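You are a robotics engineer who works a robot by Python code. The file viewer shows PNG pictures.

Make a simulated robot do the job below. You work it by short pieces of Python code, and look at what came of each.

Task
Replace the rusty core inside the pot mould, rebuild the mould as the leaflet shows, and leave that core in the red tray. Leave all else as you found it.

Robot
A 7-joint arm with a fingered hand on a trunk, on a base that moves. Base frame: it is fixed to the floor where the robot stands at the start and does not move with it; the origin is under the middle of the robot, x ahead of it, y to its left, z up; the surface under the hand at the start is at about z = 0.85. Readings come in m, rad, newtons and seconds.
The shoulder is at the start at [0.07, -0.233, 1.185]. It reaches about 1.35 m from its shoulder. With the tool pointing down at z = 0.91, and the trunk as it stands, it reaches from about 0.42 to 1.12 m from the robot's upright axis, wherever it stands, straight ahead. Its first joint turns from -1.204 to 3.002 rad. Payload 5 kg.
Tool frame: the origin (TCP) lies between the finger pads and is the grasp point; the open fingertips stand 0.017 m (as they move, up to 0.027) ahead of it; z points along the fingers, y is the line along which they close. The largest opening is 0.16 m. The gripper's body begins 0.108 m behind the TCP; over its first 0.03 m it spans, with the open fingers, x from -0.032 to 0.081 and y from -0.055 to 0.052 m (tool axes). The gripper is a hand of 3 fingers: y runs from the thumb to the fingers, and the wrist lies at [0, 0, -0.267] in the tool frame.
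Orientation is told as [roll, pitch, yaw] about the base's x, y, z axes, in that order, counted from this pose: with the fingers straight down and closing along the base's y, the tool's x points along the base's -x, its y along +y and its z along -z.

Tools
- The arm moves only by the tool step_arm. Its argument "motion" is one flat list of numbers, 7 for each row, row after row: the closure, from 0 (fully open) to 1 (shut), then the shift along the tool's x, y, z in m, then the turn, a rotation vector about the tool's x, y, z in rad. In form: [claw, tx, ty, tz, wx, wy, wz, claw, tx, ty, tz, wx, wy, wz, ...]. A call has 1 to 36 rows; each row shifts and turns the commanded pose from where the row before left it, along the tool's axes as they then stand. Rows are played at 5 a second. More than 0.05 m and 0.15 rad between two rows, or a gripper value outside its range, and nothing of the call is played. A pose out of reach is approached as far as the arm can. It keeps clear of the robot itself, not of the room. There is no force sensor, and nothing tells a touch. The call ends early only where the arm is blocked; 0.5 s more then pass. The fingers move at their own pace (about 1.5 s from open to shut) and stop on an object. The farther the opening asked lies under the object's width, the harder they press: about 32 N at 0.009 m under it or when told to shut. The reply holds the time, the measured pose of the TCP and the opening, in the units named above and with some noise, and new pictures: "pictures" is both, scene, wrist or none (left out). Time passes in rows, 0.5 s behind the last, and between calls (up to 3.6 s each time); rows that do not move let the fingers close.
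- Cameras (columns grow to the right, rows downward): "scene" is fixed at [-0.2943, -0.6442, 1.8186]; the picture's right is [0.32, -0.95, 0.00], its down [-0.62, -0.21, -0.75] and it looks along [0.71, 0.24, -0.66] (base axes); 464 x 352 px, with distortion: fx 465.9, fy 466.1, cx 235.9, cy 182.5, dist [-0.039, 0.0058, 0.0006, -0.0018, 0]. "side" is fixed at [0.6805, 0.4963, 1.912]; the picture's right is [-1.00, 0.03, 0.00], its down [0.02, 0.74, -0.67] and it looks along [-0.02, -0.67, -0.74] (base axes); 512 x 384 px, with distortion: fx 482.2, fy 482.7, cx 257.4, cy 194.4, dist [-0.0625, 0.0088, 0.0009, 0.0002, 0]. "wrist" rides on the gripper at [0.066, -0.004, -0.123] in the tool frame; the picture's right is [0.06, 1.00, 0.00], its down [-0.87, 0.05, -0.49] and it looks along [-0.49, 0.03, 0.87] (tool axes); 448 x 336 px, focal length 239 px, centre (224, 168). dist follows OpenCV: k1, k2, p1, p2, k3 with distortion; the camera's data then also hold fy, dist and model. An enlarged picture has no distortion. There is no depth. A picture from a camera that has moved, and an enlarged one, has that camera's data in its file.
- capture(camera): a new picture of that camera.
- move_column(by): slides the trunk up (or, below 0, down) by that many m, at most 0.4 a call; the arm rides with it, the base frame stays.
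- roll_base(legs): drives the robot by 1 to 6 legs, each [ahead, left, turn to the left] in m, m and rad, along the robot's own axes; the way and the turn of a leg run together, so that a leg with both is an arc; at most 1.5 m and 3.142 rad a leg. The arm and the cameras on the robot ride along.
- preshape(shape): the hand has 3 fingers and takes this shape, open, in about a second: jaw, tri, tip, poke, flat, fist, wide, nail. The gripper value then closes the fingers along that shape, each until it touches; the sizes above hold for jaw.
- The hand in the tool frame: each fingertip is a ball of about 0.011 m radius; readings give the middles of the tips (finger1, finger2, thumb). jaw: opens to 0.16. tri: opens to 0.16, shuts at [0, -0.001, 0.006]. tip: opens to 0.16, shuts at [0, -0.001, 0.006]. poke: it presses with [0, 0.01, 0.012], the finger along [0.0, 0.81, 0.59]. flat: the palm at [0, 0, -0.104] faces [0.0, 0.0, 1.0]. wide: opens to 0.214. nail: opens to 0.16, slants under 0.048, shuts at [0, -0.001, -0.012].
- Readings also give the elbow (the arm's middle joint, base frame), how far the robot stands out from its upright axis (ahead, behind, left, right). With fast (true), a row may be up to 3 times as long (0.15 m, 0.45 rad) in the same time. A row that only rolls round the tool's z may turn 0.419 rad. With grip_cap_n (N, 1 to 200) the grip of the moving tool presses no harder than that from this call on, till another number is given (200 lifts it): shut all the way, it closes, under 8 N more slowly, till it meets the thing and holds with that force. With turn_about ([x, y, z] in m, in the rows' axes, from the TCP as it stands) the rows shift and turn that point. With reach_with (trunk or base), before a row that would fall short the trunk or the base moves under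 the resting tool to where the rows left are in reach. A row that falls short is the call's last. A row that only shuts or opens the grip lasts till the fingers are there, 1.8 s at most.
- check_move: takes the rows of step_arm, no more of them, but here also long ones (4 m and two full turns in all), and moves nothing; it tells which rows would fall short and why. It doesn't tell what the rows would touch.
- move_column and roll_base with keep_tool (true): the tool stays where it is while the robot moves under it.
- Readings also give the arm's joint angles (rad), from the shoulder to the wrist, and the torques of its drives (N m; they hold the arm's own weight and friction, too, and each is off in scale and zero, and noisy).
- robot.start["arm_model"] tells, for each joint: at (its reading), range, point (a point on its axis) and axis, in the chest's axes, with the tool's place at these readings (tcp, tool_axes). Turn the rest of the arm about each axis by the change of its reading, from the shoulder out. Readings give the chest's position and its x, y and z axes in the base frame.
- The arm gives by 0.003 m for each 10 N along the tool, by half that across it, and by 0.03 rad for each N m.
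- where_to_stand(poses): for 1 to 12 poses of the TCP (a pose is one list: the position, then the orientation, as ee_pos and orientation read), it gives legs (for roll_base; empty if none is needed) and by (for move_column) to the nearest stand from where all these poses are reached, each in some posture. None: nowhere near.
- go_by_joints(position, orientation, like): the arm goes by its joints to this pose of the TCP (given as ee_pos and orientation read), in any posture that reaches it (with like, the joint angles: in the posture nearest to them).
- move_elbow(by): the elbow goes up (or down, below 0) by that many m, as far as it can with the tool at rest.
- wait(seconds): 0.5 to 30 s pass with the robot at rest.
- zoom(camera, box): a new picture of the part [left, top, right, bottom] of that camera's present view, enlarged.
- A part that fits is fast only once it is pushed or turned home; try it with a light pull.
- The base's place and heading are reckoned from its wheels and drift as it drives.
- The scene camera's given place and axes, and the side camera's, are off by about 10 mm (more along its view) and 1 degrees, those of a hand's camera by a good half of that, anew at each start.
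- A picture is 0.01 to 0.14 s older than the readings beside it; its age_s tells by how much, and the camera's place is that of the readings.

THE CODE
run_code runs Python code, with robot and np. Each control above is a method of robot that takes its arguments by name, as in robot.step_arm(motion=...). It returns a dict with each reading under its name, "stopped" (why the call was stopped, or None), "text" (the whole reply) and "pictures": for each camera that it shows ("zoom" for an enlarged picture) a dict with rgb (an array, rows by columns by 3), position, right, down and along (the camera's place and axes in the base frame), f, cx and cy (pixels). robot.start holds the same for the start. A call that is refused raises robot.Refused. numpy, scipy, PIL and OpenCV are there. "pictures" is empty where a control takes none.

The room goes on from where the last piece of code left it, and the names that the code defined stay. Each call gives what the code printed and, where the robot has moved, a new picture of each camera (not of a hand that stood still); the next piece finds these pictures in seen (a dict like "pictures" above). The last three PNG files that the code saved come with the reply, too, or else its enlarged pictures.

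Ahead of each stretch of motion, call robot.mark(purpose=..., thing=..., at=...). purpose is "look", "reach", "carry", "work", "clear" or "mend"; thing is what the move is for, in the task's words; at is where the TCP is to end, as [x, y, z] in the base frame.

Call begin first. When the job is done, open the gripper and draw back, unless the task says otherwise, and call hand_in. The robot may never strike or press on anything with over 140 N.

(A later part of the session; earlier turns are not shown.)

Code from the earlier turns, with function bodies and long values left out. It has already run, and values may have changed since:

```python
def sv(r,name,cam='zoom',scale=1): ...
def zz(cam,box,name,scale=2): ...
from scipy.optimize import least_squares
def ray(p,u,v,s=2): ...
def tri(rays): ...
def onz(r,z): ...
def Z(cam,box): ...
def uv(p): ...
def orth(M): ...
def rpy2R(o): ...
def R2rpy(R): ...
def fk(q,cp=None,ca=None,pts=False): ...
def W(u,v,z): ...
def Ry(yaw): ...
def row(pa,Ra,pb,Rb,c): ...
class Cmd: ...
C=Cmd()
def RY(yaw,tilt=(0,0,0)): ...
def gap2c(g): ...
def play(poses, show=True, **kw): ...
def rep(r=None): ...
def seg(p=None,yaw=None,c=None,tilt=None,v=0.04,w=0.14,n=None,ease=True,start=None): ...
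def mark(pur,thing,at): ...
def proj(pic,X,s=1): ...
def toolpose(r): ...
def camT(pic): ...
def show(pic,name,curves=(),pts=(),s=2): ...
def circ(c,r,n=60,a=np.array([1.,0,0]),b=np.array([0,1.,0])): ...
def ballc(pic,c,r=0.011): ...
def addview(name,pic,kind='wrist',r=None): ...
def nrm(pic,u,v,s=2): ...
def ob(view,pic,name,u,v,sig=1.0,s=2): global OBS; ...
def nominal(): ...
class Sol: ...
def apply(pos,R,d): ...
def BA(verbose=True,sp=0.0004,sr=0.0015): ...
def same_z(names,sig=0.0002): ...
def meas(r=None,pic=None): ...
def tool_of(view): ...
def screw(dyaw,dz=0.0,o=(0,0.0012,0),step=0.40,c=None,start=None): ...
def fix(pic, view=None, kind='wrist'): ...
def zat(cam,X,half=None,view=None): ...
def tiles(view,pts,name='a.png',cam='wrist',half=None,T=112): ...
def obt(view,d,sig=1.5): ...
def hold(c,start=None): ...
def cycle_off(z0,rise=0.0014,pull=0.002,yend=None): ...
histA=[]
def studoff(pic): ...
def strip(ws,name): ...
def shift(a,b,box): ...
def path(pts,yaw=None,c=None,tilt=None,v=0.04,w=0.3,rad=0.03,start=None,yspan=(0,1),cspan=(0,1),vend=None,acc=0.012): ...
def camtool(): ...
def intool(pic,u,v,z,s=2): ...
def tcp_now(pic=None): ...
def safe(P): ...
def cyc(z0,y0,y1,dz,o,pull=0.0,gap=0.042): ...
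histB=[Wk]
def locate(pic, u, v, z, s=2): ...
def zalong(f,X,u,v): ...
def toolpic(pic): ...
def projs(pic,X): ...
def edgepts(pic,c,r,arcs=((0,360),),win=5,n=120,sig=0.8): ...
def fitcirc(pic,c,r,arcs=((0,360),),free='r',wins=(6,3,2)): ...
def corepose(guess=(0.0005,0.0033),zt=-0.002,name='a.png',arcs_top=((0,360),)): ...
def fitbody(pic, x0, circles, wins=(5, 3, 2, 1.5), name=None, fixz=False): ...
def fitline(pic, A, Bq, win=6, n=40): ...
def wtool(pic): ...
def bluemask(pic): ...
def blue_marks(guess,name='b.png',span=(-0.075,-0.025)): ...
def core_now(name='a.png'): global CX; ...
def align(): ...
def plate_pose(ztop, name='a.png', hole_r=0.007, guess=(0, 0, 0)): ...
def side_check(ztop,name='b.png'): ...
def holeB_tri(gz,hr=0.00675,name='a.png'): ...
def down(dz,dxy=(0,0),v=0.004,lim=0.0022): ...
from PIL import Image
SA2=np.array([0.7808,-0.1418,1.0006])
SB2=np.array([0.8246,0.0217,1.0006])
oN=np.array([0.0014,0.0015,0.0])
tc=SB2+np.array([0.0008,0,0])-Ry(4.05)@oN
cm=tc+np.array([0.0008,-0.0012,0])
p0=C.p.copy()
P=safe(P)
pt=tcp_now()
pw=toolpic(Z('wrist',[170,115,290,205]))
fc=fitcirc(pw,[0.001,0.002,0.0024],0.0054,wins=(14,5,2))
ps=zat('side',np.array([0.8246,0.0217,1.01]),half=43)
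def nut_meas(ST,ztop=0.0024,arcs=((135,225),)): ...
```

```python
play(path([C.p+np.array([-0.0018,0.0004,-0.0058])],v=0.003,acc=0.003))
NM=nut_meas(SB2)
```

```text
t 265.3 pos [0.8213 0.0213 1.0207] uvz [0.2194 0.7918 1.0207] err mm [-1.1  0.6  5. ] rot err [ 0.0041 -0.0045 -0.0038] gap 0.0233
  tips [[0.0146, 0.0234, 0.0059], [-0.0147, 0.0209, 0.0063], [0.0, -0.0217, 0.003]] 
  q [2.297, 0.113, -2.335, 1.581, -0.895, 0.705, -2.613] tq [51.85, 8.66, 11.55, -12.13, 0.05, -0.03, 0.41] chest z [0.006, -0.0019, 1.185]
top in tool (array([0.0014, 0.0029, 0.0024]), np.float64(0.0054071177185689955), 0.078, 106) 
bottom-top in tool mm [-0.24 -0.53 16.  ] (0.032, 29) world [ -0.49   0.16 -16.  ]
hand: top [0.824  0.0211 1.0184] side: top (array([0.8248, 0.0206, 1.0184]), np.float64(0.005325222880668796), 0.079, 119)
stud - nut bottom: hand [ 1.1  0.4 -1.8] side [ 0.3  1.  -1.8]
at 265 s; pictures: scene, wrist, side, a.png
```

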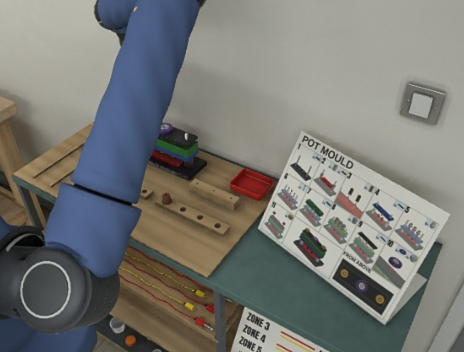

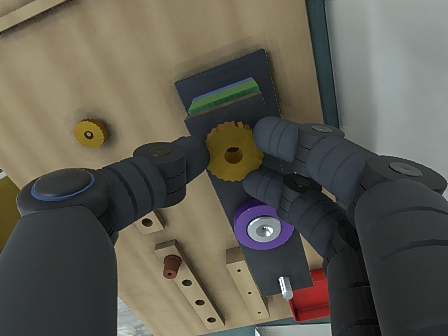

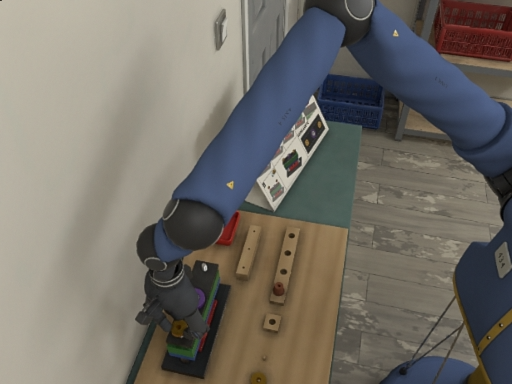

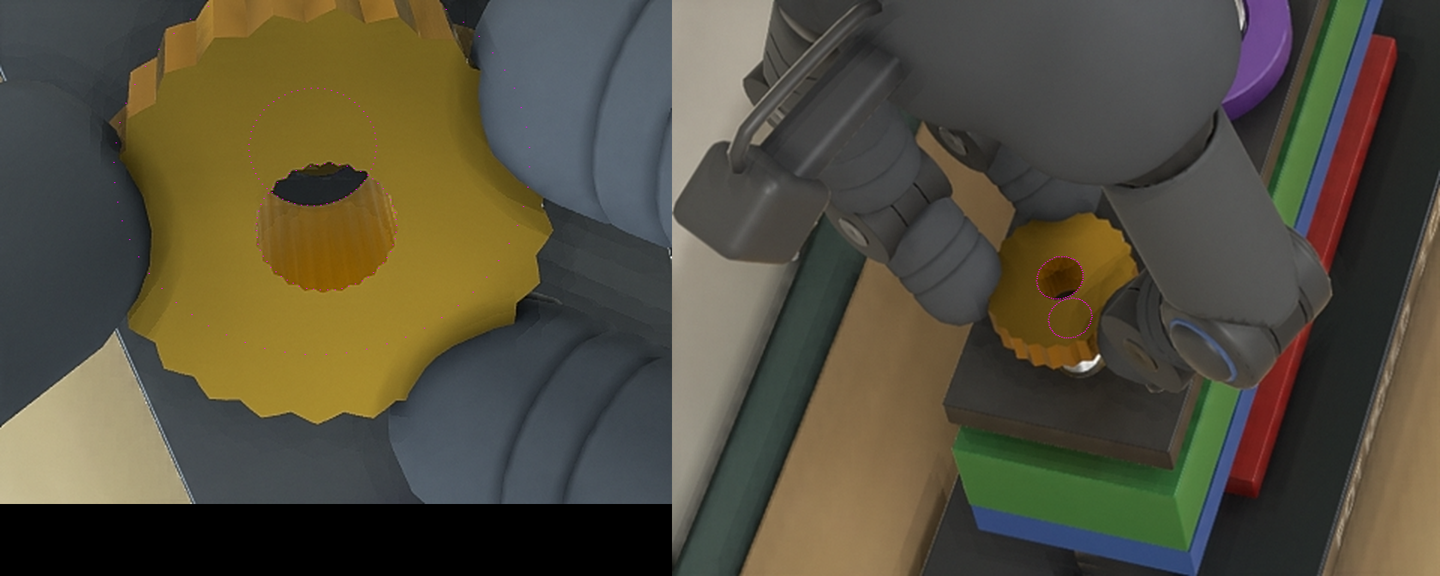

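```python
ok=down(0.005,dxy=(0.0003,0.0007),v=0.0025,lim=0.0015)
NM=nut_meas(SB2)
```

```text
t 266.2 pos [0.8219 0.0219 1.0163] uvz [0.2201 0.7922 1.0163] err mm [-0.8  0.5  5.6] rot err [ 0.0041 -0.0045 -0.0038] gap 0.0235
  tips [[0.0146, 0.0234, 0.0059], [-0.0146, 0.0189, 0.0055], [0.0002, -0.0226, 0.004]] 
  q [2.292, 0.113, -2.337, 1.583, -0.894, 0.698, -2.611] tq [51.92, 8.97, 10.32, -11.17, 0.19, -0.07, 0.14] chest z [0.0059, -0.0019, 1.185]
moved 5.3 of 5.0 True
top in tool (array([0.0014, 0.0026, 0.0024]), np.float64(0.0054664885315450825), 0.067, 116) 
bottom-top in tool mm [-0.5  -0.23 16.  ] (0.028, 30) world [ -0.42  -0.23 -16.  ]
hand: top [0.824  0.0211 1.013 ] side: top (array([0.8251, 0.0197, 1.013 ]), np.float64(0.005339200198007461), 0.076, 111)
stud - nut bottom: hand [1.  0.8 3.6] side [-0.1  2.2  3.6]
at 266 s; pictures: scene, wrist, side, a.png
```

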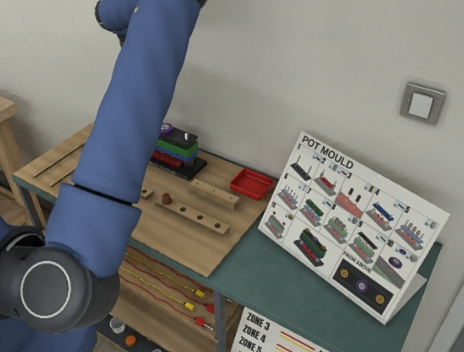

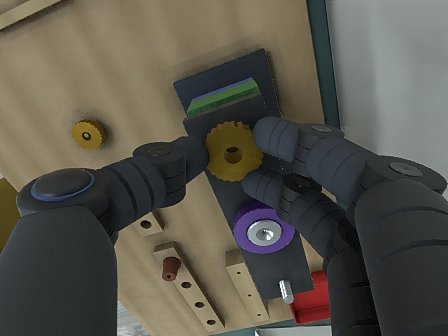

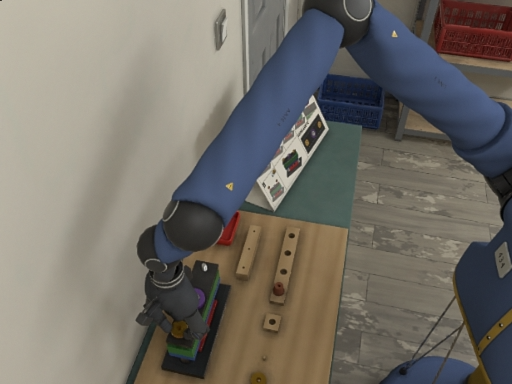

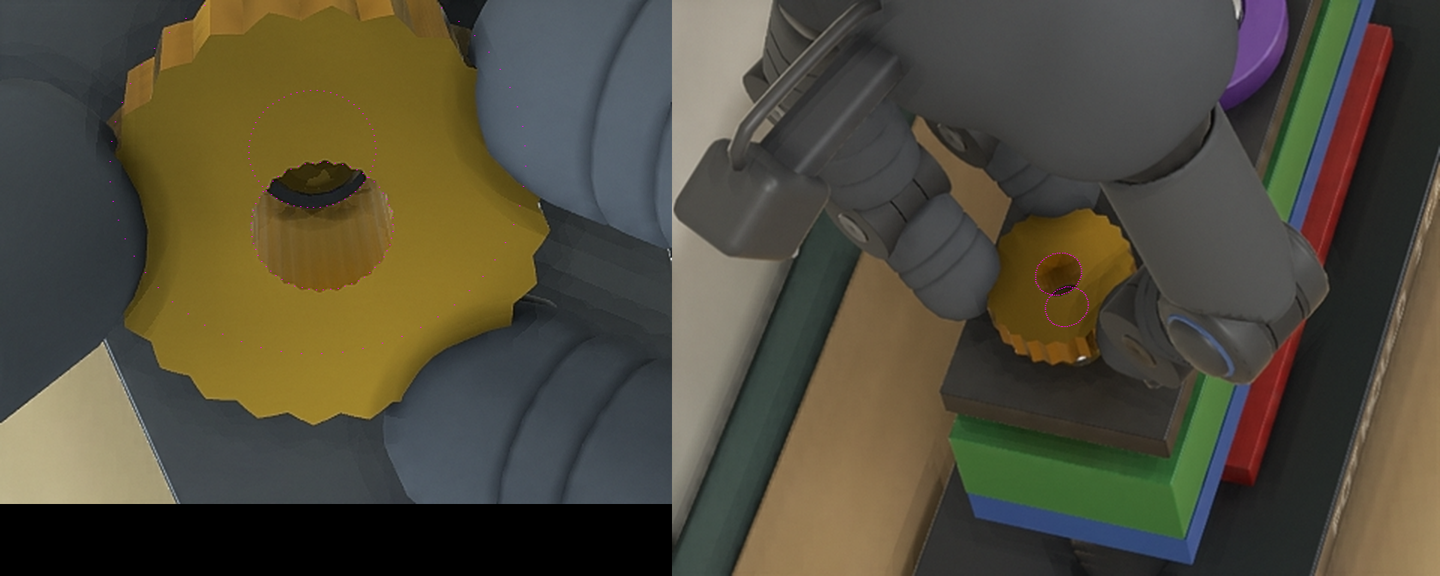

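```python
w0=Z('wrist',[222,143,246,161]);pw=toolpic(w0)
Image.fromarray(np.clip((pw['rgb']/255.)**0.6*255,0,255).astype(np.uint8)).resize((896,672),Image.LANCZOS).save('b.png')
w1=Z('wrist',[190,113,280,180.5]);pw1=toolpic(w1)
Image.fromarray(pw1['rgb']).resize((896,672),Image.LANCZOS).save('c.png')
for i in range(3): print(tcp_now())
ps=zat('side',np.array([0.8246,0.0217,1.005]),half=22);Image.fromarray(np.clip((ps['rgb']/255.)**0.7*255,0,255).astype(np.uint8)).resize((1024,768),Image.LANCZOS).save('a.png')
```

```text
[0.8211 0.0216 1.0154]
[0.8211 0.0216 1.0154]
[0.8211 0.0216 1.0154]
at 266 s; pictures: b.png, c.png, a.png
```

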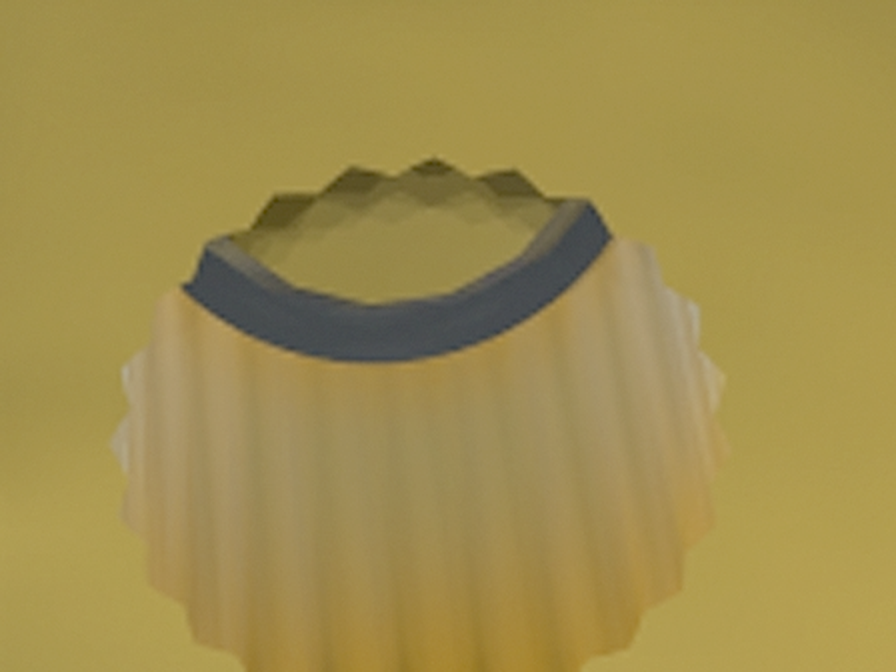

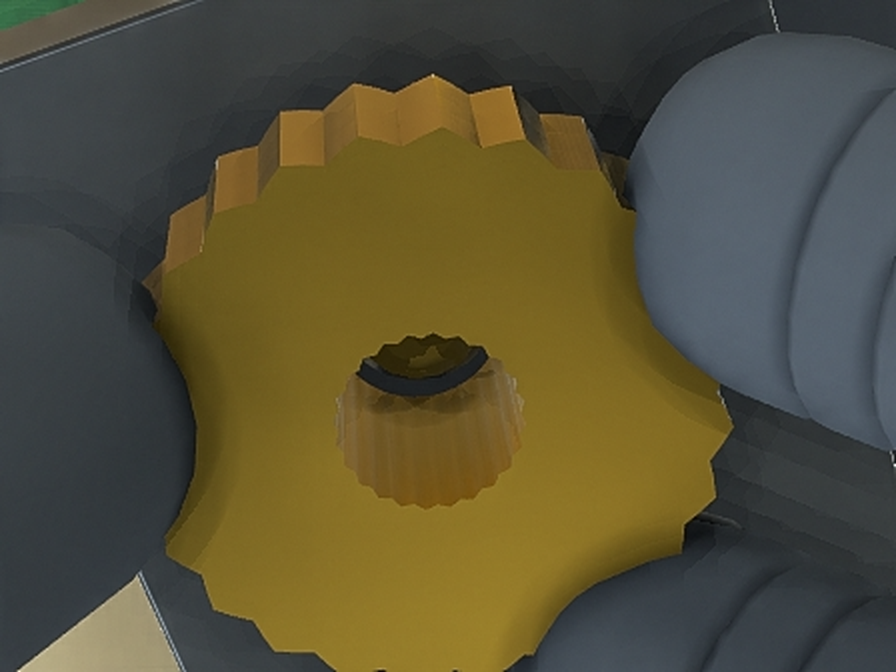

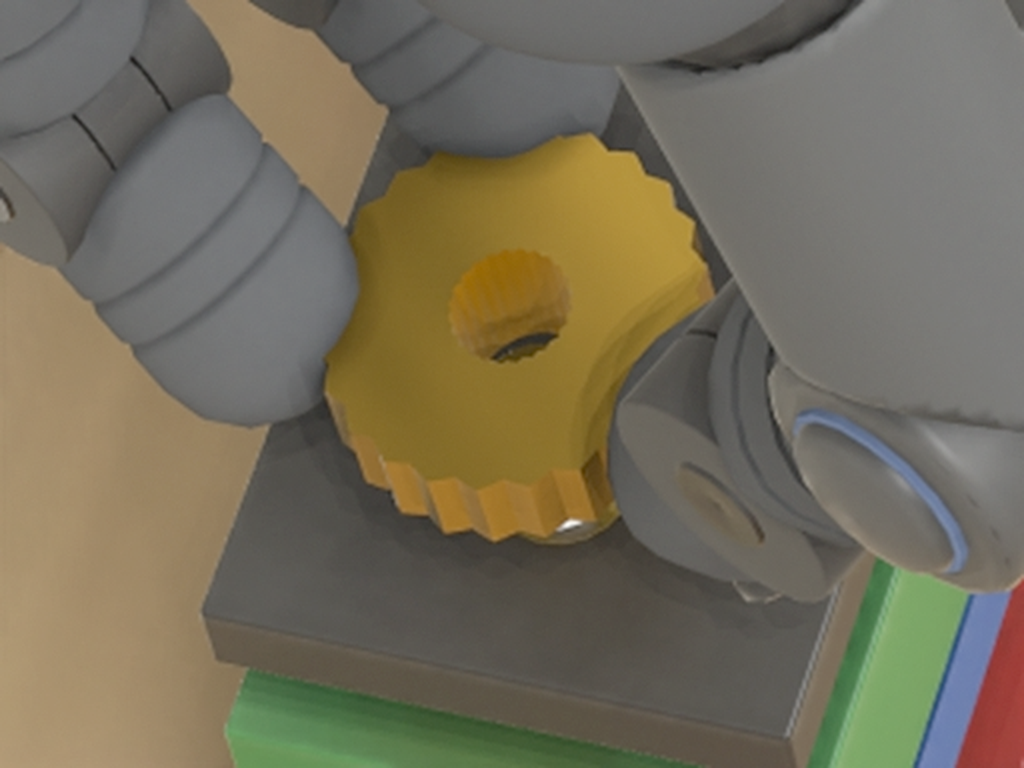

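```python
c0=NM[0]
w0=Z('wrist',[222,143,246,161]);pw=toolpic(w0)
def onplane(pic,pts,z,s=2): return np.array([onz(ray(pic,u,v,s),z) for u,v in pts])
def cfit(P,r=None):
    f=least_squares(lambda x:np.linalg.norm(P[:,:2]-x[:2],axis=1)*1000-(x[2] if r is None else r)*1000,[P[:,0].mean()+0.004,P[:,1].mean(),0.005],x_scale=0.001);return np.round(f.x*1000,2),np.round(f.fun,2)
rim=[(185,289),(235,325),(300,353),(375,363),(450,350),(520,321),(575,277),(610,240)]
stud=[(230,236),(290,287),(370,305),(455,293),(525,258),(568,203)]
for z in (0.017,0.0184):
    print(z,'rim',cfit(onplane(pw,rim,z)),cfit(onplane(pw,rim,z),0.0054))
    print(z,'stud',cfit(onplane(pw,stud,z)))
ps=zat('side',np.array([0.8246,0.0205,1.011]),half=7);Image.fromarray(np.clip((ps['rgb']/255.)**0.6*255,0,255).astype(np.uint8)).resize((1024,768),Image.LANCZOS).save('a.png')
w1=Z('wrist',[186,117,282,189]);pw1=toolpic(w1)
Image.fromarray(np.clip((pw1['rgb']/255.)**0.7*255,0,255).astype(np.uint8)).resize((896,672),Image.LANCZOS).save('c.png')
```

```text
0.017 rim (array([1.49, 2.29, 5.31]), array([-0.01, -0.01,  0.02,  0.04, -0.02, -0.02, -0.04,  0.04])) (array([1.6 , 2.27, 5.  ]), array([-0.04, -0.02,  0.03,  0.05, -0.01, -0.01, -0.05,  0.02]))
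0.017 stud (array([1.38, 2.51, 3.97]), array([-0.03,  0.05, -0.02, -0.04,  0.04, -0.01]))
0.0184 rim (array([0.89, 2.38, 5.36]), array([-0.01, -0.02,  0.02,  0.04, -0.02, -0.02, -0.04,  0.04])) (array([0.93, 2.37, 5.  ]), array([-0.02, -0.02,  0.03,  0.05, -0.02, -0.01, -0.04,  0.03]))
0.0184 stud (array([0.77, 2.61, 4.01]), array([-0.03,  0.06, -0.02, -0.04,  0.04, -0.01]))
at 266 s; pictures: a.png, c.png
```

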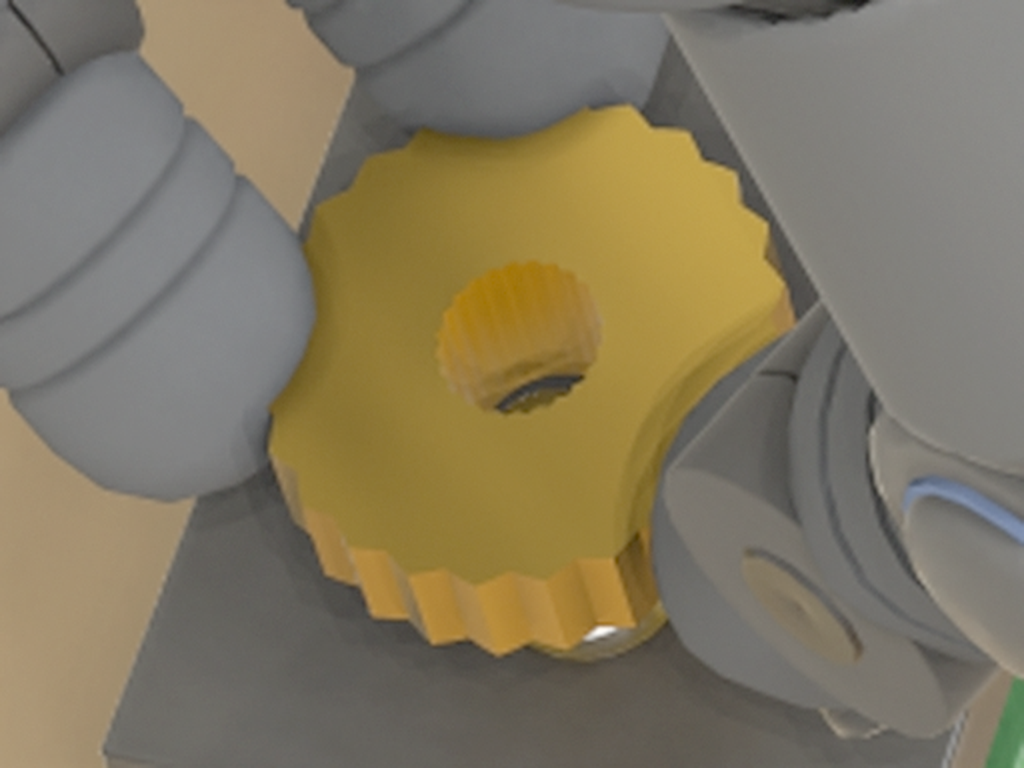

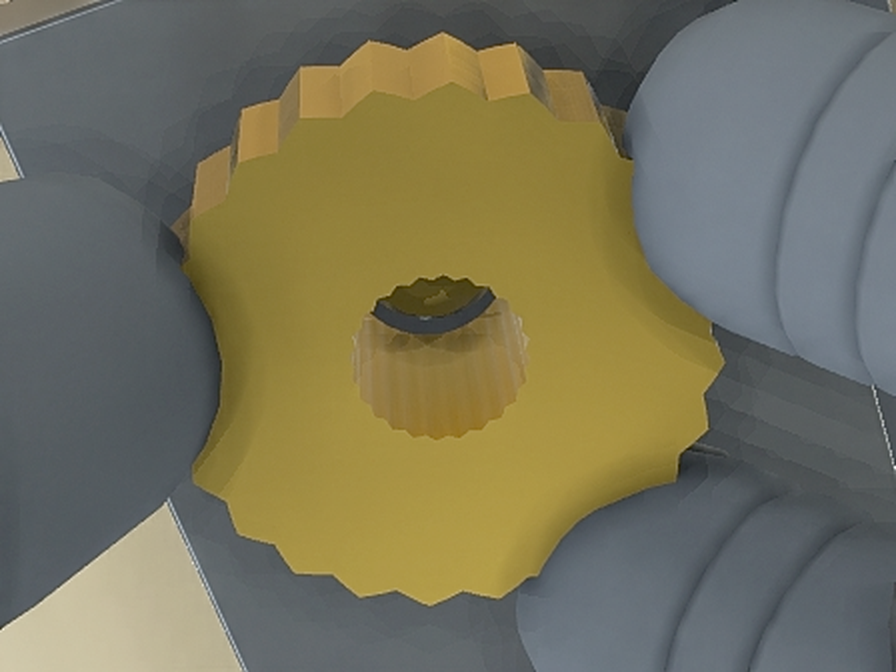

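```python
ok=down(0.004,dxy=(0.0004,0.0005),v=0.0025,lim=0.0015)
NM=nut_meas(SB2)
w1=Z('wrist',[186,117,282,189]);pw1=toolpic(w1)
Image.fromarray(np.clip((pw1['rgb']/255.)**0.7*255,0,255).astype(np.uint8)).resize((896,672),Image.LANCZOS).save('c.png')
```

```text
t 267.0 pos [0.8212 0.0225 1.0121] uvz [0.2205 0.7914 1.0121] err mm [-1.9  0.6  5.4] rot err [ 0.0041 -0.0045 -0.0038] gap 0.0233
  tips [[0.0146, 0.0234, 0.0059], [-0.0146, 0.0189, 0.0055], [0.0002, -0.0226, 0.004]] 
  q [2.288, 0.112, -2.337, 1.583, -0.892, 0.695, -2.609] tq [51.79, 7.09, 11.32, -12.57, 0.4, -0.01, 0.32] chest z [0.0059, -0.002, 1.185]
moved 3.3 of 4.0 True
top in tool (array([0.0014, 0.0026, 0.0024]), np.float64(0.005479419109494835), 0.065, 112) 
bottom-top in tool mm [ 1.23  0.64 16.  ] (0.042, 16) world [  1.34   0.6  -15.99]
hand: top [0.8241 0.0224 1.0097] side: top (array([0.8254, 0.0209, 1.0097]), np.float64(0.005330606709886856), 0.09, 96)
stud - nut bottom: hand [-0.8 -1.3  6.9] side [-2.1  0.2  6.9]
at 267 s; pictures: scene, wrist, side, a.png, c.png
```

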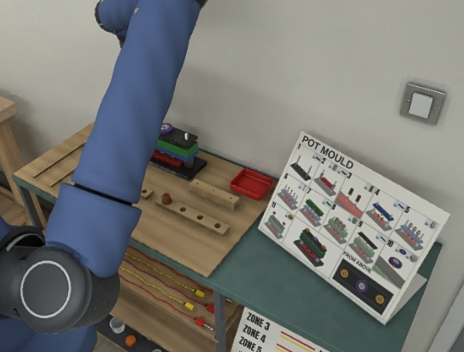

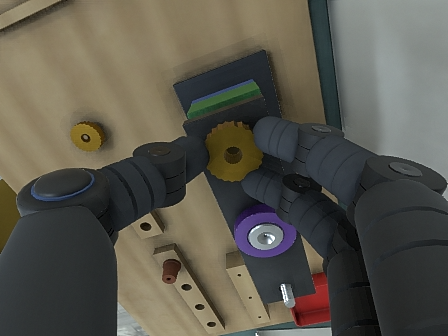

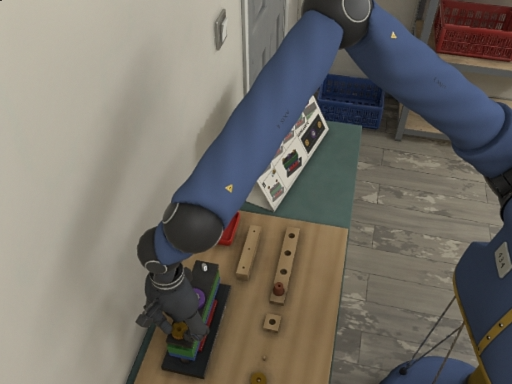

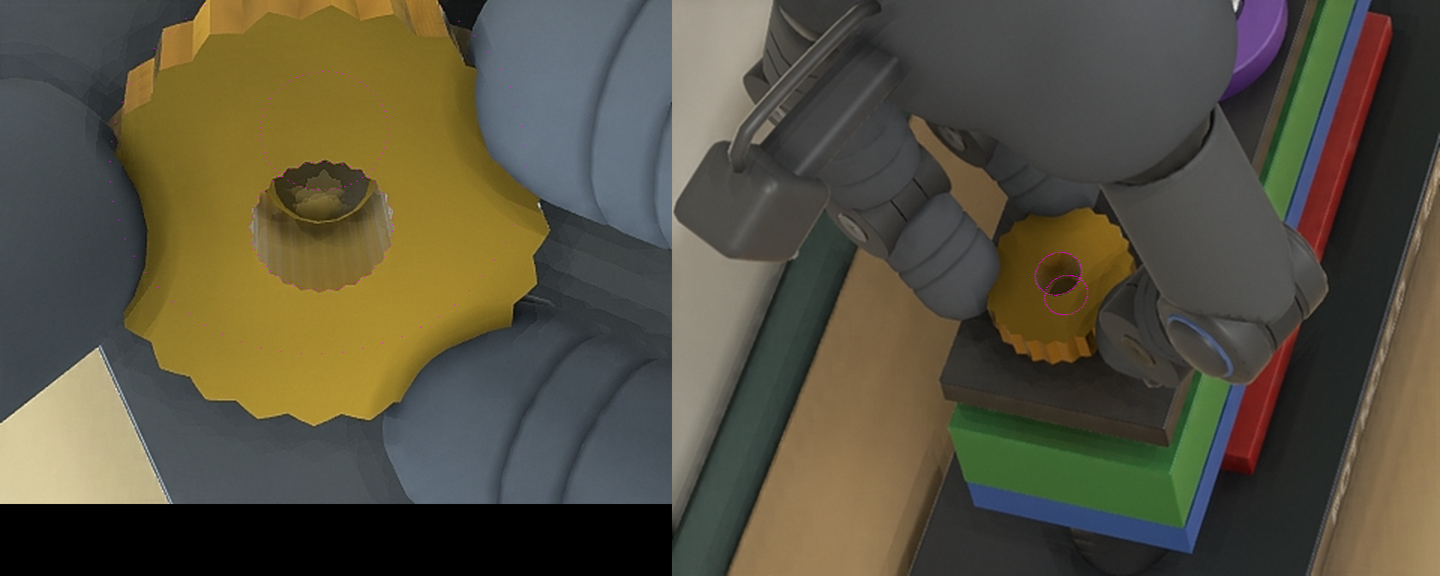

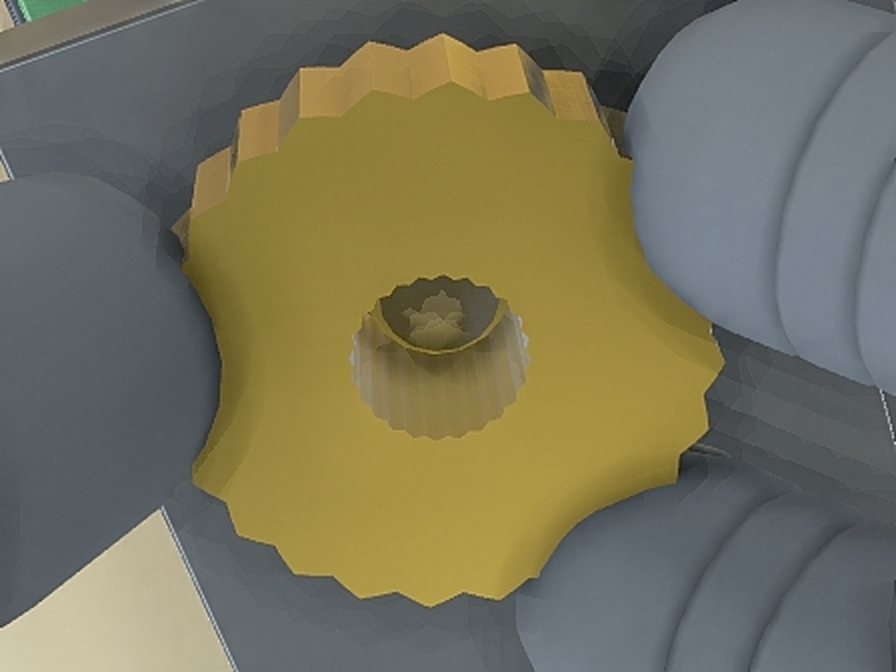

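```python
ok=down(0.0065,v=0.0025,lim=0.0015)
print(tcp_now())
def nutview(name='c.png'):
    w=Z('wrist',[170,105,290,195])
    try: s=studoff(w)
    except Exception as e: s=repr(e)
    print('studoff',s)
    im=Image.fromarray(np.clip((w['rgb']/255.)**0.8*255,0,255).astype(np.uint8))
    if name: im.resize((896,672),Image.LANCZOS).save(name)
    return im
nutview();
```

```text
t 268.0 pos [0.8201 0.0218 1.0056] uvz [0.2196 0.7905 1.0056] err mm [-3.  -0.1  5.4] rot err [ 0.0041 -0.0045 -0.0038] gap 0.0233
  tips [[0.015, 0.022, 0.0061], [-0.0146, 0.0189, 0.0055], [0.0002, -0.0226, 0.004]] 
  q [2.279, 0.112, -2.339, 1.585, -0.888, 0.684, -2.606] tq [50.37, 7.14, 12.58, -12.46, 1.05, -0.52, 0.27] chest z [0.0054, -0.0022, 1.1851]
moved 7.2 of 6.5 True
[0.8208 0.0224 1.0049]
studoff (array([466.2, 375.5]), 22.0)
at 268 s; pictures: scene, wrist, side, c.png
```

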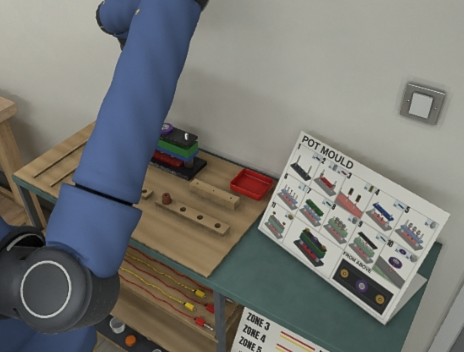

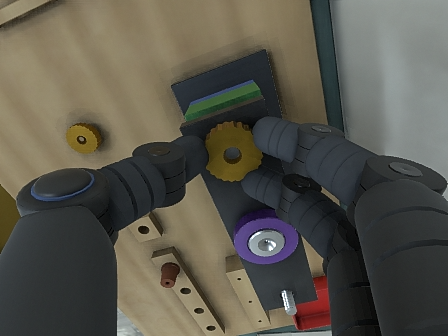

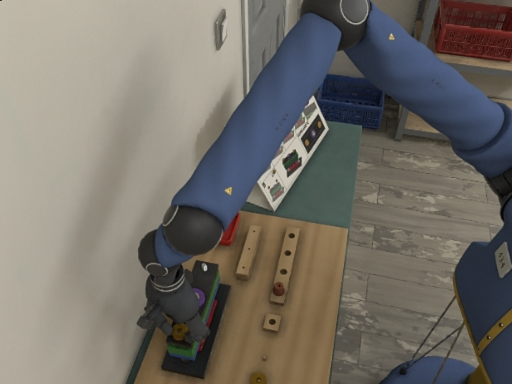

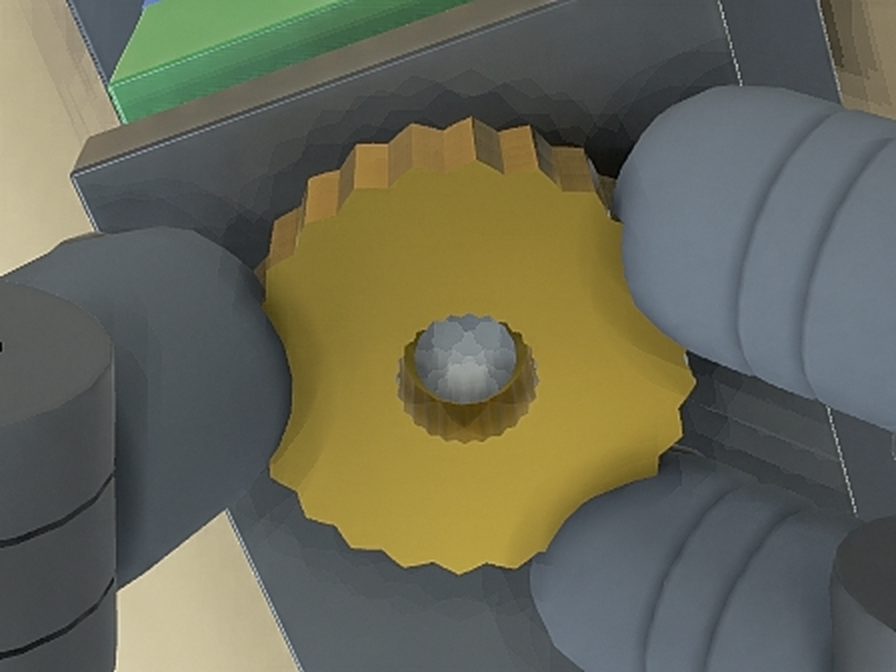

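```python
mark('work','knurled nut',[0.824,0.022,1.001])
P=screw(-1.35-C.yaw,-0.0018,o=(0.0016,0.0024,0),step=0.41)
play(P);print(tcp_now());nutview();
```

```text
t 271.7 pos [0.8235 0.0182 1.0044] uvz [0.2169 0.7946 1.0044] err mm [-0.4 -1.4  6. ] rot err [ 0.0008  0.0012 -0.003 ] gap 0.0234
  tips [[0.0156, 0.0228, 0.0055], [-0.0146, 0.0189, 0.0055], [0.0, -0.0229, 0.0052]] 
  q [2.046, 0.236, -1.944, 1.51, -1.347, 0.469, 2.594] tq [55.61, 3.48, 17.53, -7.96, 0.44, 0.16, 0.36] chest z [0.0061, -0.003, 1.1846]
[0.8233 0.0186 1.0037]
studoff (array([470.7, 376.6]), 29.3)
at 272 s; pictures: scene, wrist, side, c.png
```

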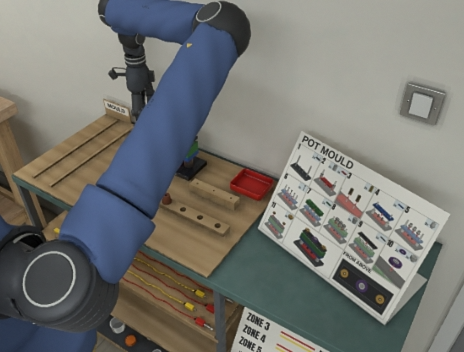

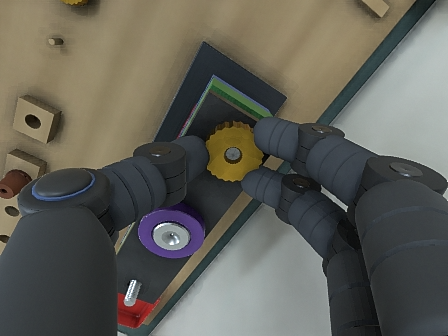

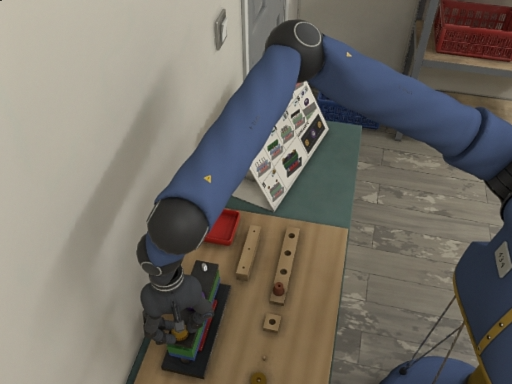

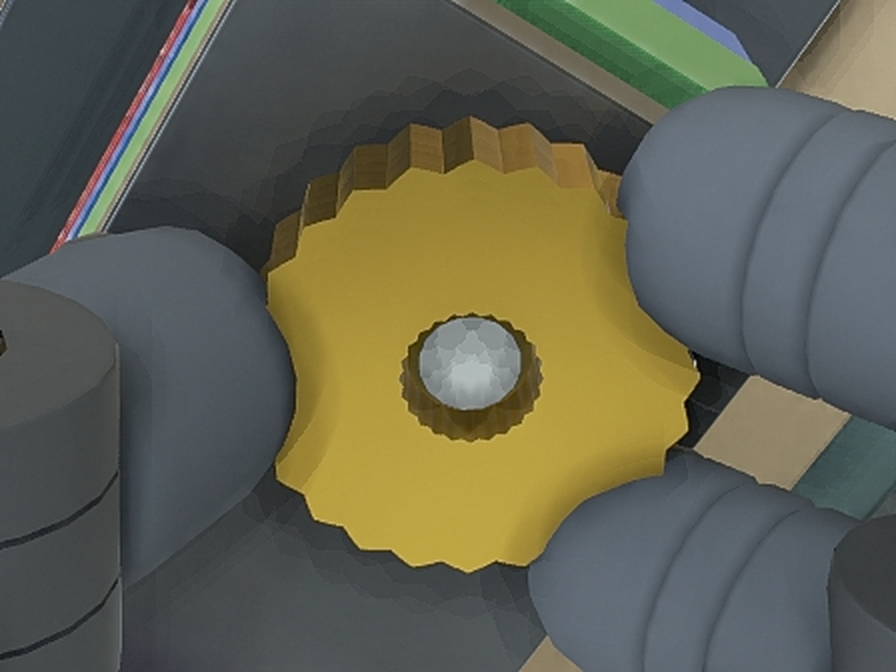

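```python
def roll_to(ctr,z,y1,o,start=None,step=0.412):
    pa,ya,ta,ca=start or (C.p,C.yaw,C.tilt,C.c)
    o=np.array([o[0],o[1],0.0]);c0=pa+Ry(ya)@o;c1=np.array([ctr[0],ctr[1],z]);dy=y1-ya
    n=max(1,int(np.ceil(abs(dy)/step)))
    if n>=3:
        n+=1;w=np.ones(n);w[0]=w[-1]=0.5;S=np.cumsum(w)/w.sum()
    else: S=np.arange(1,n+1)/n
    return [(c0+(c1-c0)*s-Ry(ya+dy*s)@o,ya+dy*s,ta,ca) for s in S]
def stroke(ctr,z0,z1,y0,y1,o=(0,0.0018),gap=0.042,step=0.412):
    P=hold(gap2c(gap));P+=roll_to(ctr,z0,y0,o,P[-1]);P+=hold(1.0,P[-1]);P+=roll_to(ctr,z1,y1,o,P[-1],step);return P
CB=np.array([0.8260,0.0209])
play(stroke(CB,0.9995,0.9982,4.05,-1.35));print(tcp_now());nutview();
```

```text
t 280.6 pos [0.8216 0.0218 1.0027] uvz [0.2199 0.7919 1.0027] err mm [-2.6  1.3  4.5] rot err [ 0.0031 -0.0003 -0.004 ] gap 0.0238
  tips [[0.0146, 0.0205, 0.0062], [-0.0145, 0.0207, 0.0063], [-0.0006, -0.0235, 0.0047]] 
  q [2.032, 0.239, -1.925, 1.506, -1.361, 0.456, 2.59] tq [55.79, 7.2, 14.48, -9.43, -0.19, -0.89, 0.32] chest z [0.0056, -0.0022, 1.1849]
[0.8219 0.0222 1.0027]
studoff (array([466., 408.]), 36.4)
at 281 s; pictures: scene, wrist, side, c.png
```

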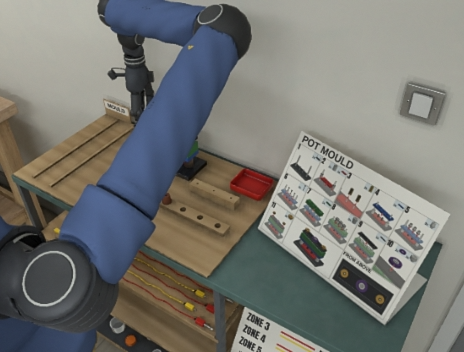

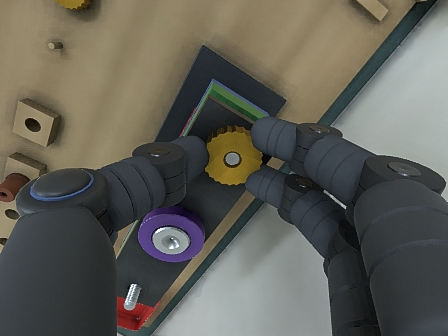

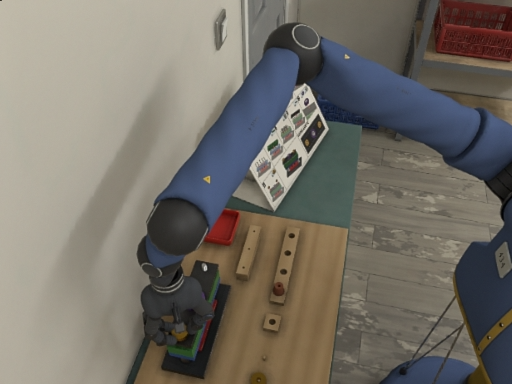

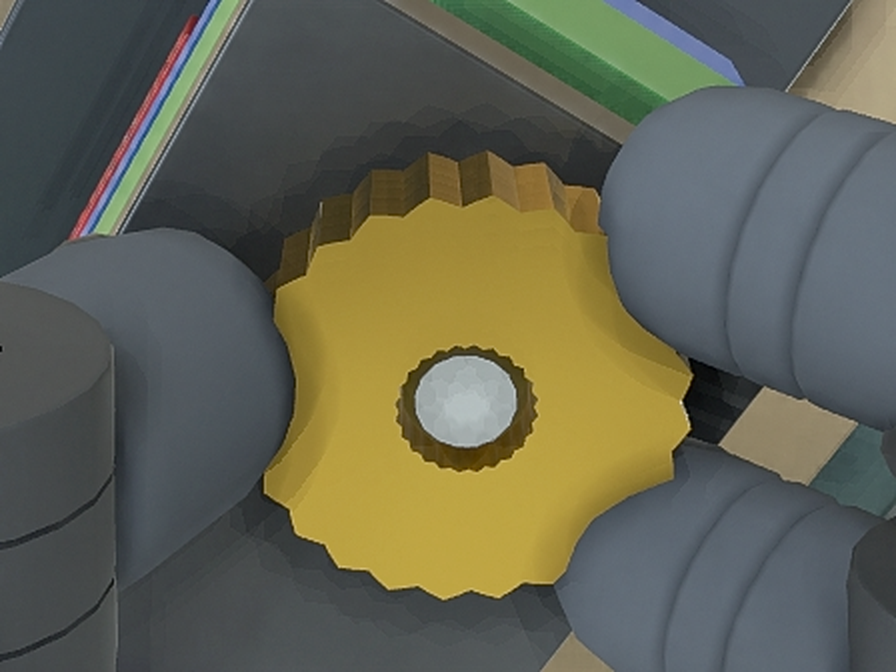

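```python
def studA_side():
    g=np.array([SA2[0],SA2[1],0.9996]);ps=zat('side',g,half=43);f_=fitcirc(ps,g,0.005,wins=(10,4,2));return np.round(f_[0],4),f_[1:]
print(studA_side())
ims=[]
for z0,z1 in ((0.9985,0.9972),(0.9976,0.9966)):
    r=play(stroke(CB,z0,z1,4.05,-1.35));print(tcp_now());ims.append(nutview(None));print(studA_side())
    if r['stopped']: break
im=Image.new('RGB',(896,336));[im.paste(I_,(448*k,0)) for k,I_ in enumerate(ims)];im.resize((1344,504)).save('c.png')
```

```text
(array([ 0.7809, -0.142 ,  0.9996]), (np.float64(0.004942673958672146), 0.095, 113))
t 289.5 pos [0.8228 0.0213 1.0021] uvz [0.2197 0.7932 1.0021] err mm [-1.4  0.8  4.9] rot err [ 0.0034 -0.0013 -0.004 ] gap 0.024
  tips [[0.0146, 0.0205, 0.0062], [-0.015, 0.0199, 0.0072], [0.0002, -0.0242, 0.0033]] 
  q [2.03, 0.241, -1.923, 1.508, -1.361, 0.454, 2.592] tq [56.81, 7.09, 15.22, -7.35, -0.73, -0.17, 0.3] chest z [0.0069, -0.002, 1.1848]
[0.8227 0.0211 1.0016]
studoff (array([455.4, 406.4]), 44.1)
(array([ 0.7809, -0.1421,  0.9996]), (np.float64(0.00493856138942325), 0.106, 113))
t 298.6 pos [0.8242 0.0192 1.0008] uvz [0.218  0.7951 1.0008] err mm [-0.  -1.3  4.2] rot err [ 0.0012 -0.0008 -0.006 ] gap 0.0256
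  tips [[0.015, 0.0224, 0.0057], [-0.015, 0.0192, 0.0061], [0.0002, -0.0242, 0.0033]] 
  q [2.032, 0.241, -1.927, 1.508, -1.358, 0.454, 2.594] tq [56.45, 6.72, 15.65, -8.93, 0.27, -0.88, 0.05] chest z [0.0049, -0.0032, 1.185]
[0.8231 0.0197 1.0005]
studoff (array([466. , 393.3]), 52.9)
(array([ 0.781 , -0.1421,  0.9996]), (np.float64(0.004948437974674926), 0.102, 112))
at 299 s; pictures: scene, wrist, side, c.png
```

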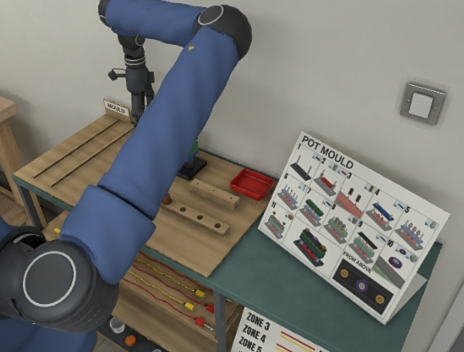

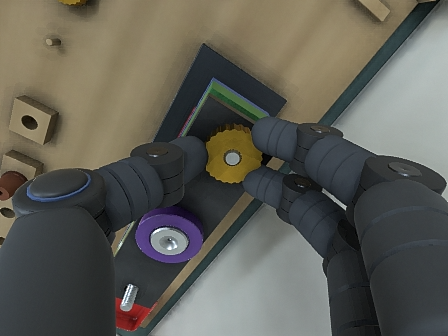

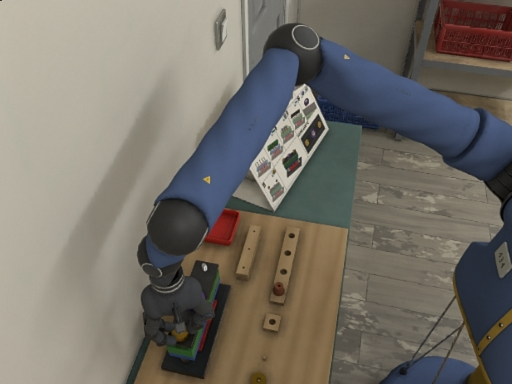

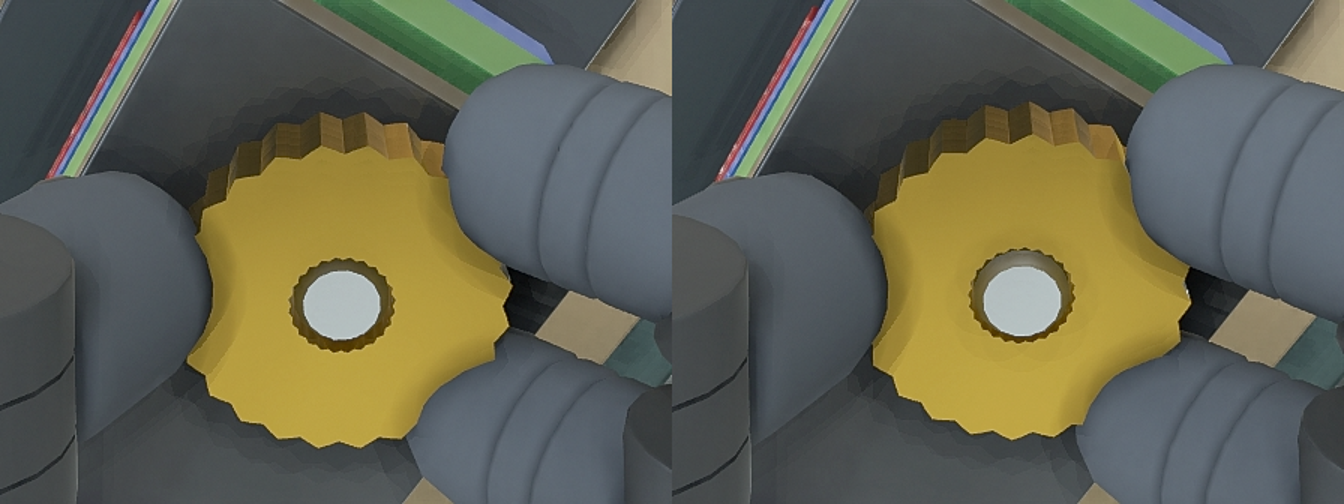

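```python
print(histA,histB)
r=play(stroke(CB,0.9970,0.9965,4.05,1.35));print(tcp_now());nutview();print(studA_side())
```

```text
892.0, 'cx': 201.6, 'cy': 235.2, 'age_s': 0.124, 'rgb': array([[[146, 136, 105],
        [141, 131, 102],
        [140, 129, 101],
        ...,
        [117, 105,  80],
        [117, 105,  79],
        [120, 108,  82]],

       [[141, 131, 101],
        [140, 129, 101],
        [141, 130, 102],
        ...,
        [115, 103,  77],
        [116, 104,  77],
        [114, 101,  75]],

       [[145, 134, 105],
        [144, 133, 105],
        [140, 130, 103],
        ...,
        [118, 106,  79],
        [118, 106,  79],
        [118, 106,  79]],

       ...,

       [[ 41,  46,  49],
        [ 40,  46,  48],
        [ 41,  46,  50],
        ...,
        [ 72,  80,  84],
        [ 71,  79,  83],
        [ 67,  74,  78]],

       [[ 41,  46,  48],
        [ 41,  46,  48],
        [ 40,  45,  48],
        ...,
        [ 71,  79,  84],
        [ 70,  78,  83],
        [ 68,  76,  80]],

       [[ 40,  45,  48],
        [ 41,  46,  49],
        [ 39,  44,  47],
        ...,
        [ 70,  78,  83],
        [ 70,  77,  82],
        [ 66,  74,  78]]], shape=(336, 448, 3), dtype=uint8)}] [{'position': array([0.8627, 0.0795, 1.1228]), 'right': array([ 0.8265, -0.5629,  0.0036]), 'down': array([-0.4911, -0.7179,  0.4933]), 'along': array([-0.2751, -0.4095, -0.8699]), 'f': 892.0, 'cx': 201.6, 'cy': 235.2, 'age_s': 0.126, 'rgb': array([[[141, 128, 100],
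        [142, 129, 102],
        [142, 129, 102],
        ...,
        [112,  99,  74],
        [114, 101,  75],
        [114, 102,  75]],

       [[141, 129, 101],
        [141, 129, 101],
        [142, 130, 103],
        ...,
        [108,  96,  71],
        [109,  97,  72],
        [108,  96,  71]],

       [[144, 131, 103],
        [142, 129, 101],
        [142, 129, 102],
        ...,
        [110,  98,  73],
        [111, 100,  74],
        [111,  99,  74]],

       ...,

       [[ 48,  52,  51],
        [ 48,  52,  52],
        [ 49,  53,  54],
        ...,
        [ 61,  65,  69],
        [ 62,  67,  72],
        [ 63,  68,  72]],

       [[ 47,  50,  51],
        [ 47,  51,  51],
        [ 48,  52,  52],
        ...,
        [ 62,  66,  70],
        [ 64,  69,  73],
        [ 66,  71,  75]],

       [[ 48,  51,  51],
        [ 48,  52,  52],
        [ 46,  51,  51],
        ...,
        [ 61,  67,  70],
        [ 62,  68,  72],
        [ 63,  69,  72]]], shape=(336, 448, 3), dtype=uint8)}, {'position': array([0.8628, 0.0804, 1.1242]), 'right': array([ 0.8273, -0.5618,  0.0004]), 'down': array([-0.4872, -0.717 ,  0.4985]), 'along': array([-0.2797, -0.4126, -0.8669]), 'f': 892.0, 'cx': 201.6, 'cy': 235.2, 'age_s': 0.122, 'rgb': array([[[152, 139, 110],
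        [151, 138, 108],
        [151, 138, 108],
        ...,
        [110,  98,  72],
        [110,  99,  73],
        [108,  97,  72]],

       [[152, 140, 108],
        [150, 138, 107],
        [150, 137, 107],
        ...,
        [108,  96,  70],
        [108,  97,  71],
        [104,  94,  69]],

       [[156, 144, 112],
        [153, 141, 109],
        [151, 139, 108],
        ...,
        [109,  97,  72],
        [109,  97,  72],
        [107,  97,  72]],

       ...,

       [[ 50,  54,  54],
        [ 48,  52,  53],
        [ 49,  54,  56],
        ...,
        [ 64,  70,  74],
        [ 66,  72,  76],
        [ 66,  73,  76]],

       [[ 51,  55,  54],
        [ 49,  53,  54],
        [ 49,  53,  54],
        ...,
        [ 66,  72,  76],
        [ 67,  73,  77],
        [ 67,  74,  76]],

       [[ 49,  54,  53],
        [ 50,  54,  54],
        [ 50,  53,  54],
        ...,
        [ 66,  71,  75],
        [ 67,  73,  77],
        [ 66,  73,  76]]], shape=(336, 448, 3), dtype=uint8)}, {'position': array([0.8621, 0.0793, 1.1261]), 'right': array([ 0.8242, -0.5663,  0.0029]), 'down': array([-0.4946, -0.7175,  0.4904]), 'along': array([-0.2756, -0.4056, -0.8715]), 'f': 892.0, 'cx': 201.6, 'cy': 235.2, 'age_s': 0.119, 'rgb': array([[[162, 148, 115],
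        [161, 148, 115],
        [160, 146, 114],
        ...,
        [122, 108,  82],
        [121, 107,  82],
        [120, 108,  82]],

       [[162, 149, 115],
        [158, 144, 111],
        [161, 148, 115],
        ...,
        [117, 104,  78],
        [120, 106,  80],
        [116, 103,  77]],

       [[167, 154, 120],
        [165, 152, 118],
        [163, 149, 116],
        ...,
        [120, 108,  81],
        [120, 107,  80],
        [119, 105,  79]],

       ...,

       [[ 53,  58,  60],
        [ 53,  57,  58],
        [ 53,  57,  58],
        ...,
        [ 66,  72,  75],
        [ 67,  74,  77],
        [ 68,  74,  78]],

       [[ 54,  58,  59],
        [ 53,  56,  57],
        [ 53,  58,  58],
        ...,
        [ 67,  74,  78],
        [ 69,  75,  80],
        [ 68,  74,  78]],

       [[ 53,  57,  58],
        [ 53,  57,  58],
        [ 55,  59,  60],
        ...,
        [ 66,  72,  77],
        [ 67,  73,  79],
        [ 68,  73,  79]]], shape=(336, 448, 3), dtype=uint8)}, {'position': array([0.8616, 0.0778, 1.1274]), 'right': array([ 0.8236, -0.5672,  0.0007]), 'down': array([-0.495 , -0.7181,  0.4892]), 'along': array([-0.277 , -0.4032, -0.8722]), 'f': 892.0, 'cx': 201.6, 'cy': 235.2, 'age_s': 0.125, 'rgb': array([[[171, 157, 123],
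        [169, 157, 122],
        [165, 154, 119],
        ...,
        [118, 106,  78],
        [117, 104,  77],
        [117, 105,  78]],

       [[169, 157, 122],
        [168, 156, 121],
        [167, 156, 120],
        ...,
        [118, 105,  78],
        [117, 105,  78],
        [114, 101,  75]],

       [[173, 161, 126],
        [169, 157, 122],
        [168, 156, 121],
        ...,
        [117, 104,  77],
        [119, 106,  79],
        [118, 107,  79]],

       ...,

       [[ 54,  57,  58],
        [ 56,  60,  60],
        [ 54,  59,  59],
        ...,
        [ 64,  70,  74],
        [ 68,  74,  78],
        [ 68,  73,  77]],

       [[ 56,  59,  61],
        [ 55,  60,  60],
        [ 55,  60,  60],
        ...,
        [ 68,  74,  78],
        [ 68,  74,  77],
        [ 69,  73,  77]],

       [[ 54,  57,  59],
        [ 56,  60,  61],
        [ 53,  58,  57],
        ...,
        [ 67,  73,  76],
        [ 68,  73,  77],
        [ 70,  74,  79]]], shape=(336, 448, 3), dtype=uint8)}, {'position': array([0.8759, 0.0648, 1.1331]), 'right': array([ 0.6202, -0.7844,  0.0057]), 'down': array([-0.684 , -0.5373,  0.4935]), 'along': array([-0.384 , -0.31  , -0.8697]), 'f': 892.0, 'cx': 201.6, 'cy': 235.2, 'age_s': 0.131, 'rgb': array([[[151, 137, 107],
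        [153, 139, 109],
        [156, 142, 112],
        ...,
        [ 58,  62,  63],
        [ 76,  78,  73],
        [ 78,  77,  65]],

       [[158, 144, 114],
        [158, 143, 113],
        [157, 143, 113],
        ...,
        [ 45,  49,  50],
        [ 67,  71,  69],
        [ 67,  69,  63]],

       [[157, 143, 113],
        [155, 141, 112],
        [155, 141, 112],
        ...,
        [ 47,  51,  53],
        [ 51,  56,  56],
        [ 87,  91,  89]],

       ...,

       [[ 56,  60,  63],
        [ 56,  60,  63],
        [ 55,  60,  62],
        ...,
        [ 57,  61,  64],
        [ 56,  61,  63],
        [ 56,  60,  63]],

       [[ 56,  60,  63],
        [ 55,  59,  62],
        [ 55,  60,  62],
        ...,
        [ 56,  60,  64],
        [ 57,  61,  64],
        [ 56,  60,  63]],

       [[ 56,  61,  62],
        [ 56,  60,  62],
        [ 55,  59,  61],
        ...,
        [ 55,  59,  63],
        [ 56,  60,  64],
        [ 57,  62,  65]]], shape=(336, 448, 3), dtype=uint8)}]
t 306.1 pos [0.8269 0.0223 1.0003] uvz [0.2217 0.7969 1.0003] err mm [-0.9  1.8  3.8] rot err [-0.0025  0.0026 -0.006 ] gap 0.0252
  tips [[0.015, 0.0208, 0.006], [-0.0147, 0.0208, 0.0051], [-0.0007, -0.0231, 0.0041]] 
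  q [2.091, 0.208, -2.035, 1.51, -1.264, 0.525, -0.08] tq [55.68, 8.35, 13.39, -9.8, -0.95, -0.63, 0.33] chest z [0.0054, -0.0028, 1.1846]
[0.8271 0.0222 0.9998]
studoff (array([463.3, 401.3]), 56.8)
(array([ 0.781 , -0.1421,  0.9996]), (np.float64(0.004939712291207894), 0.108, 112))
at 306 s; pictures: scene, wrist, side, c.png
```

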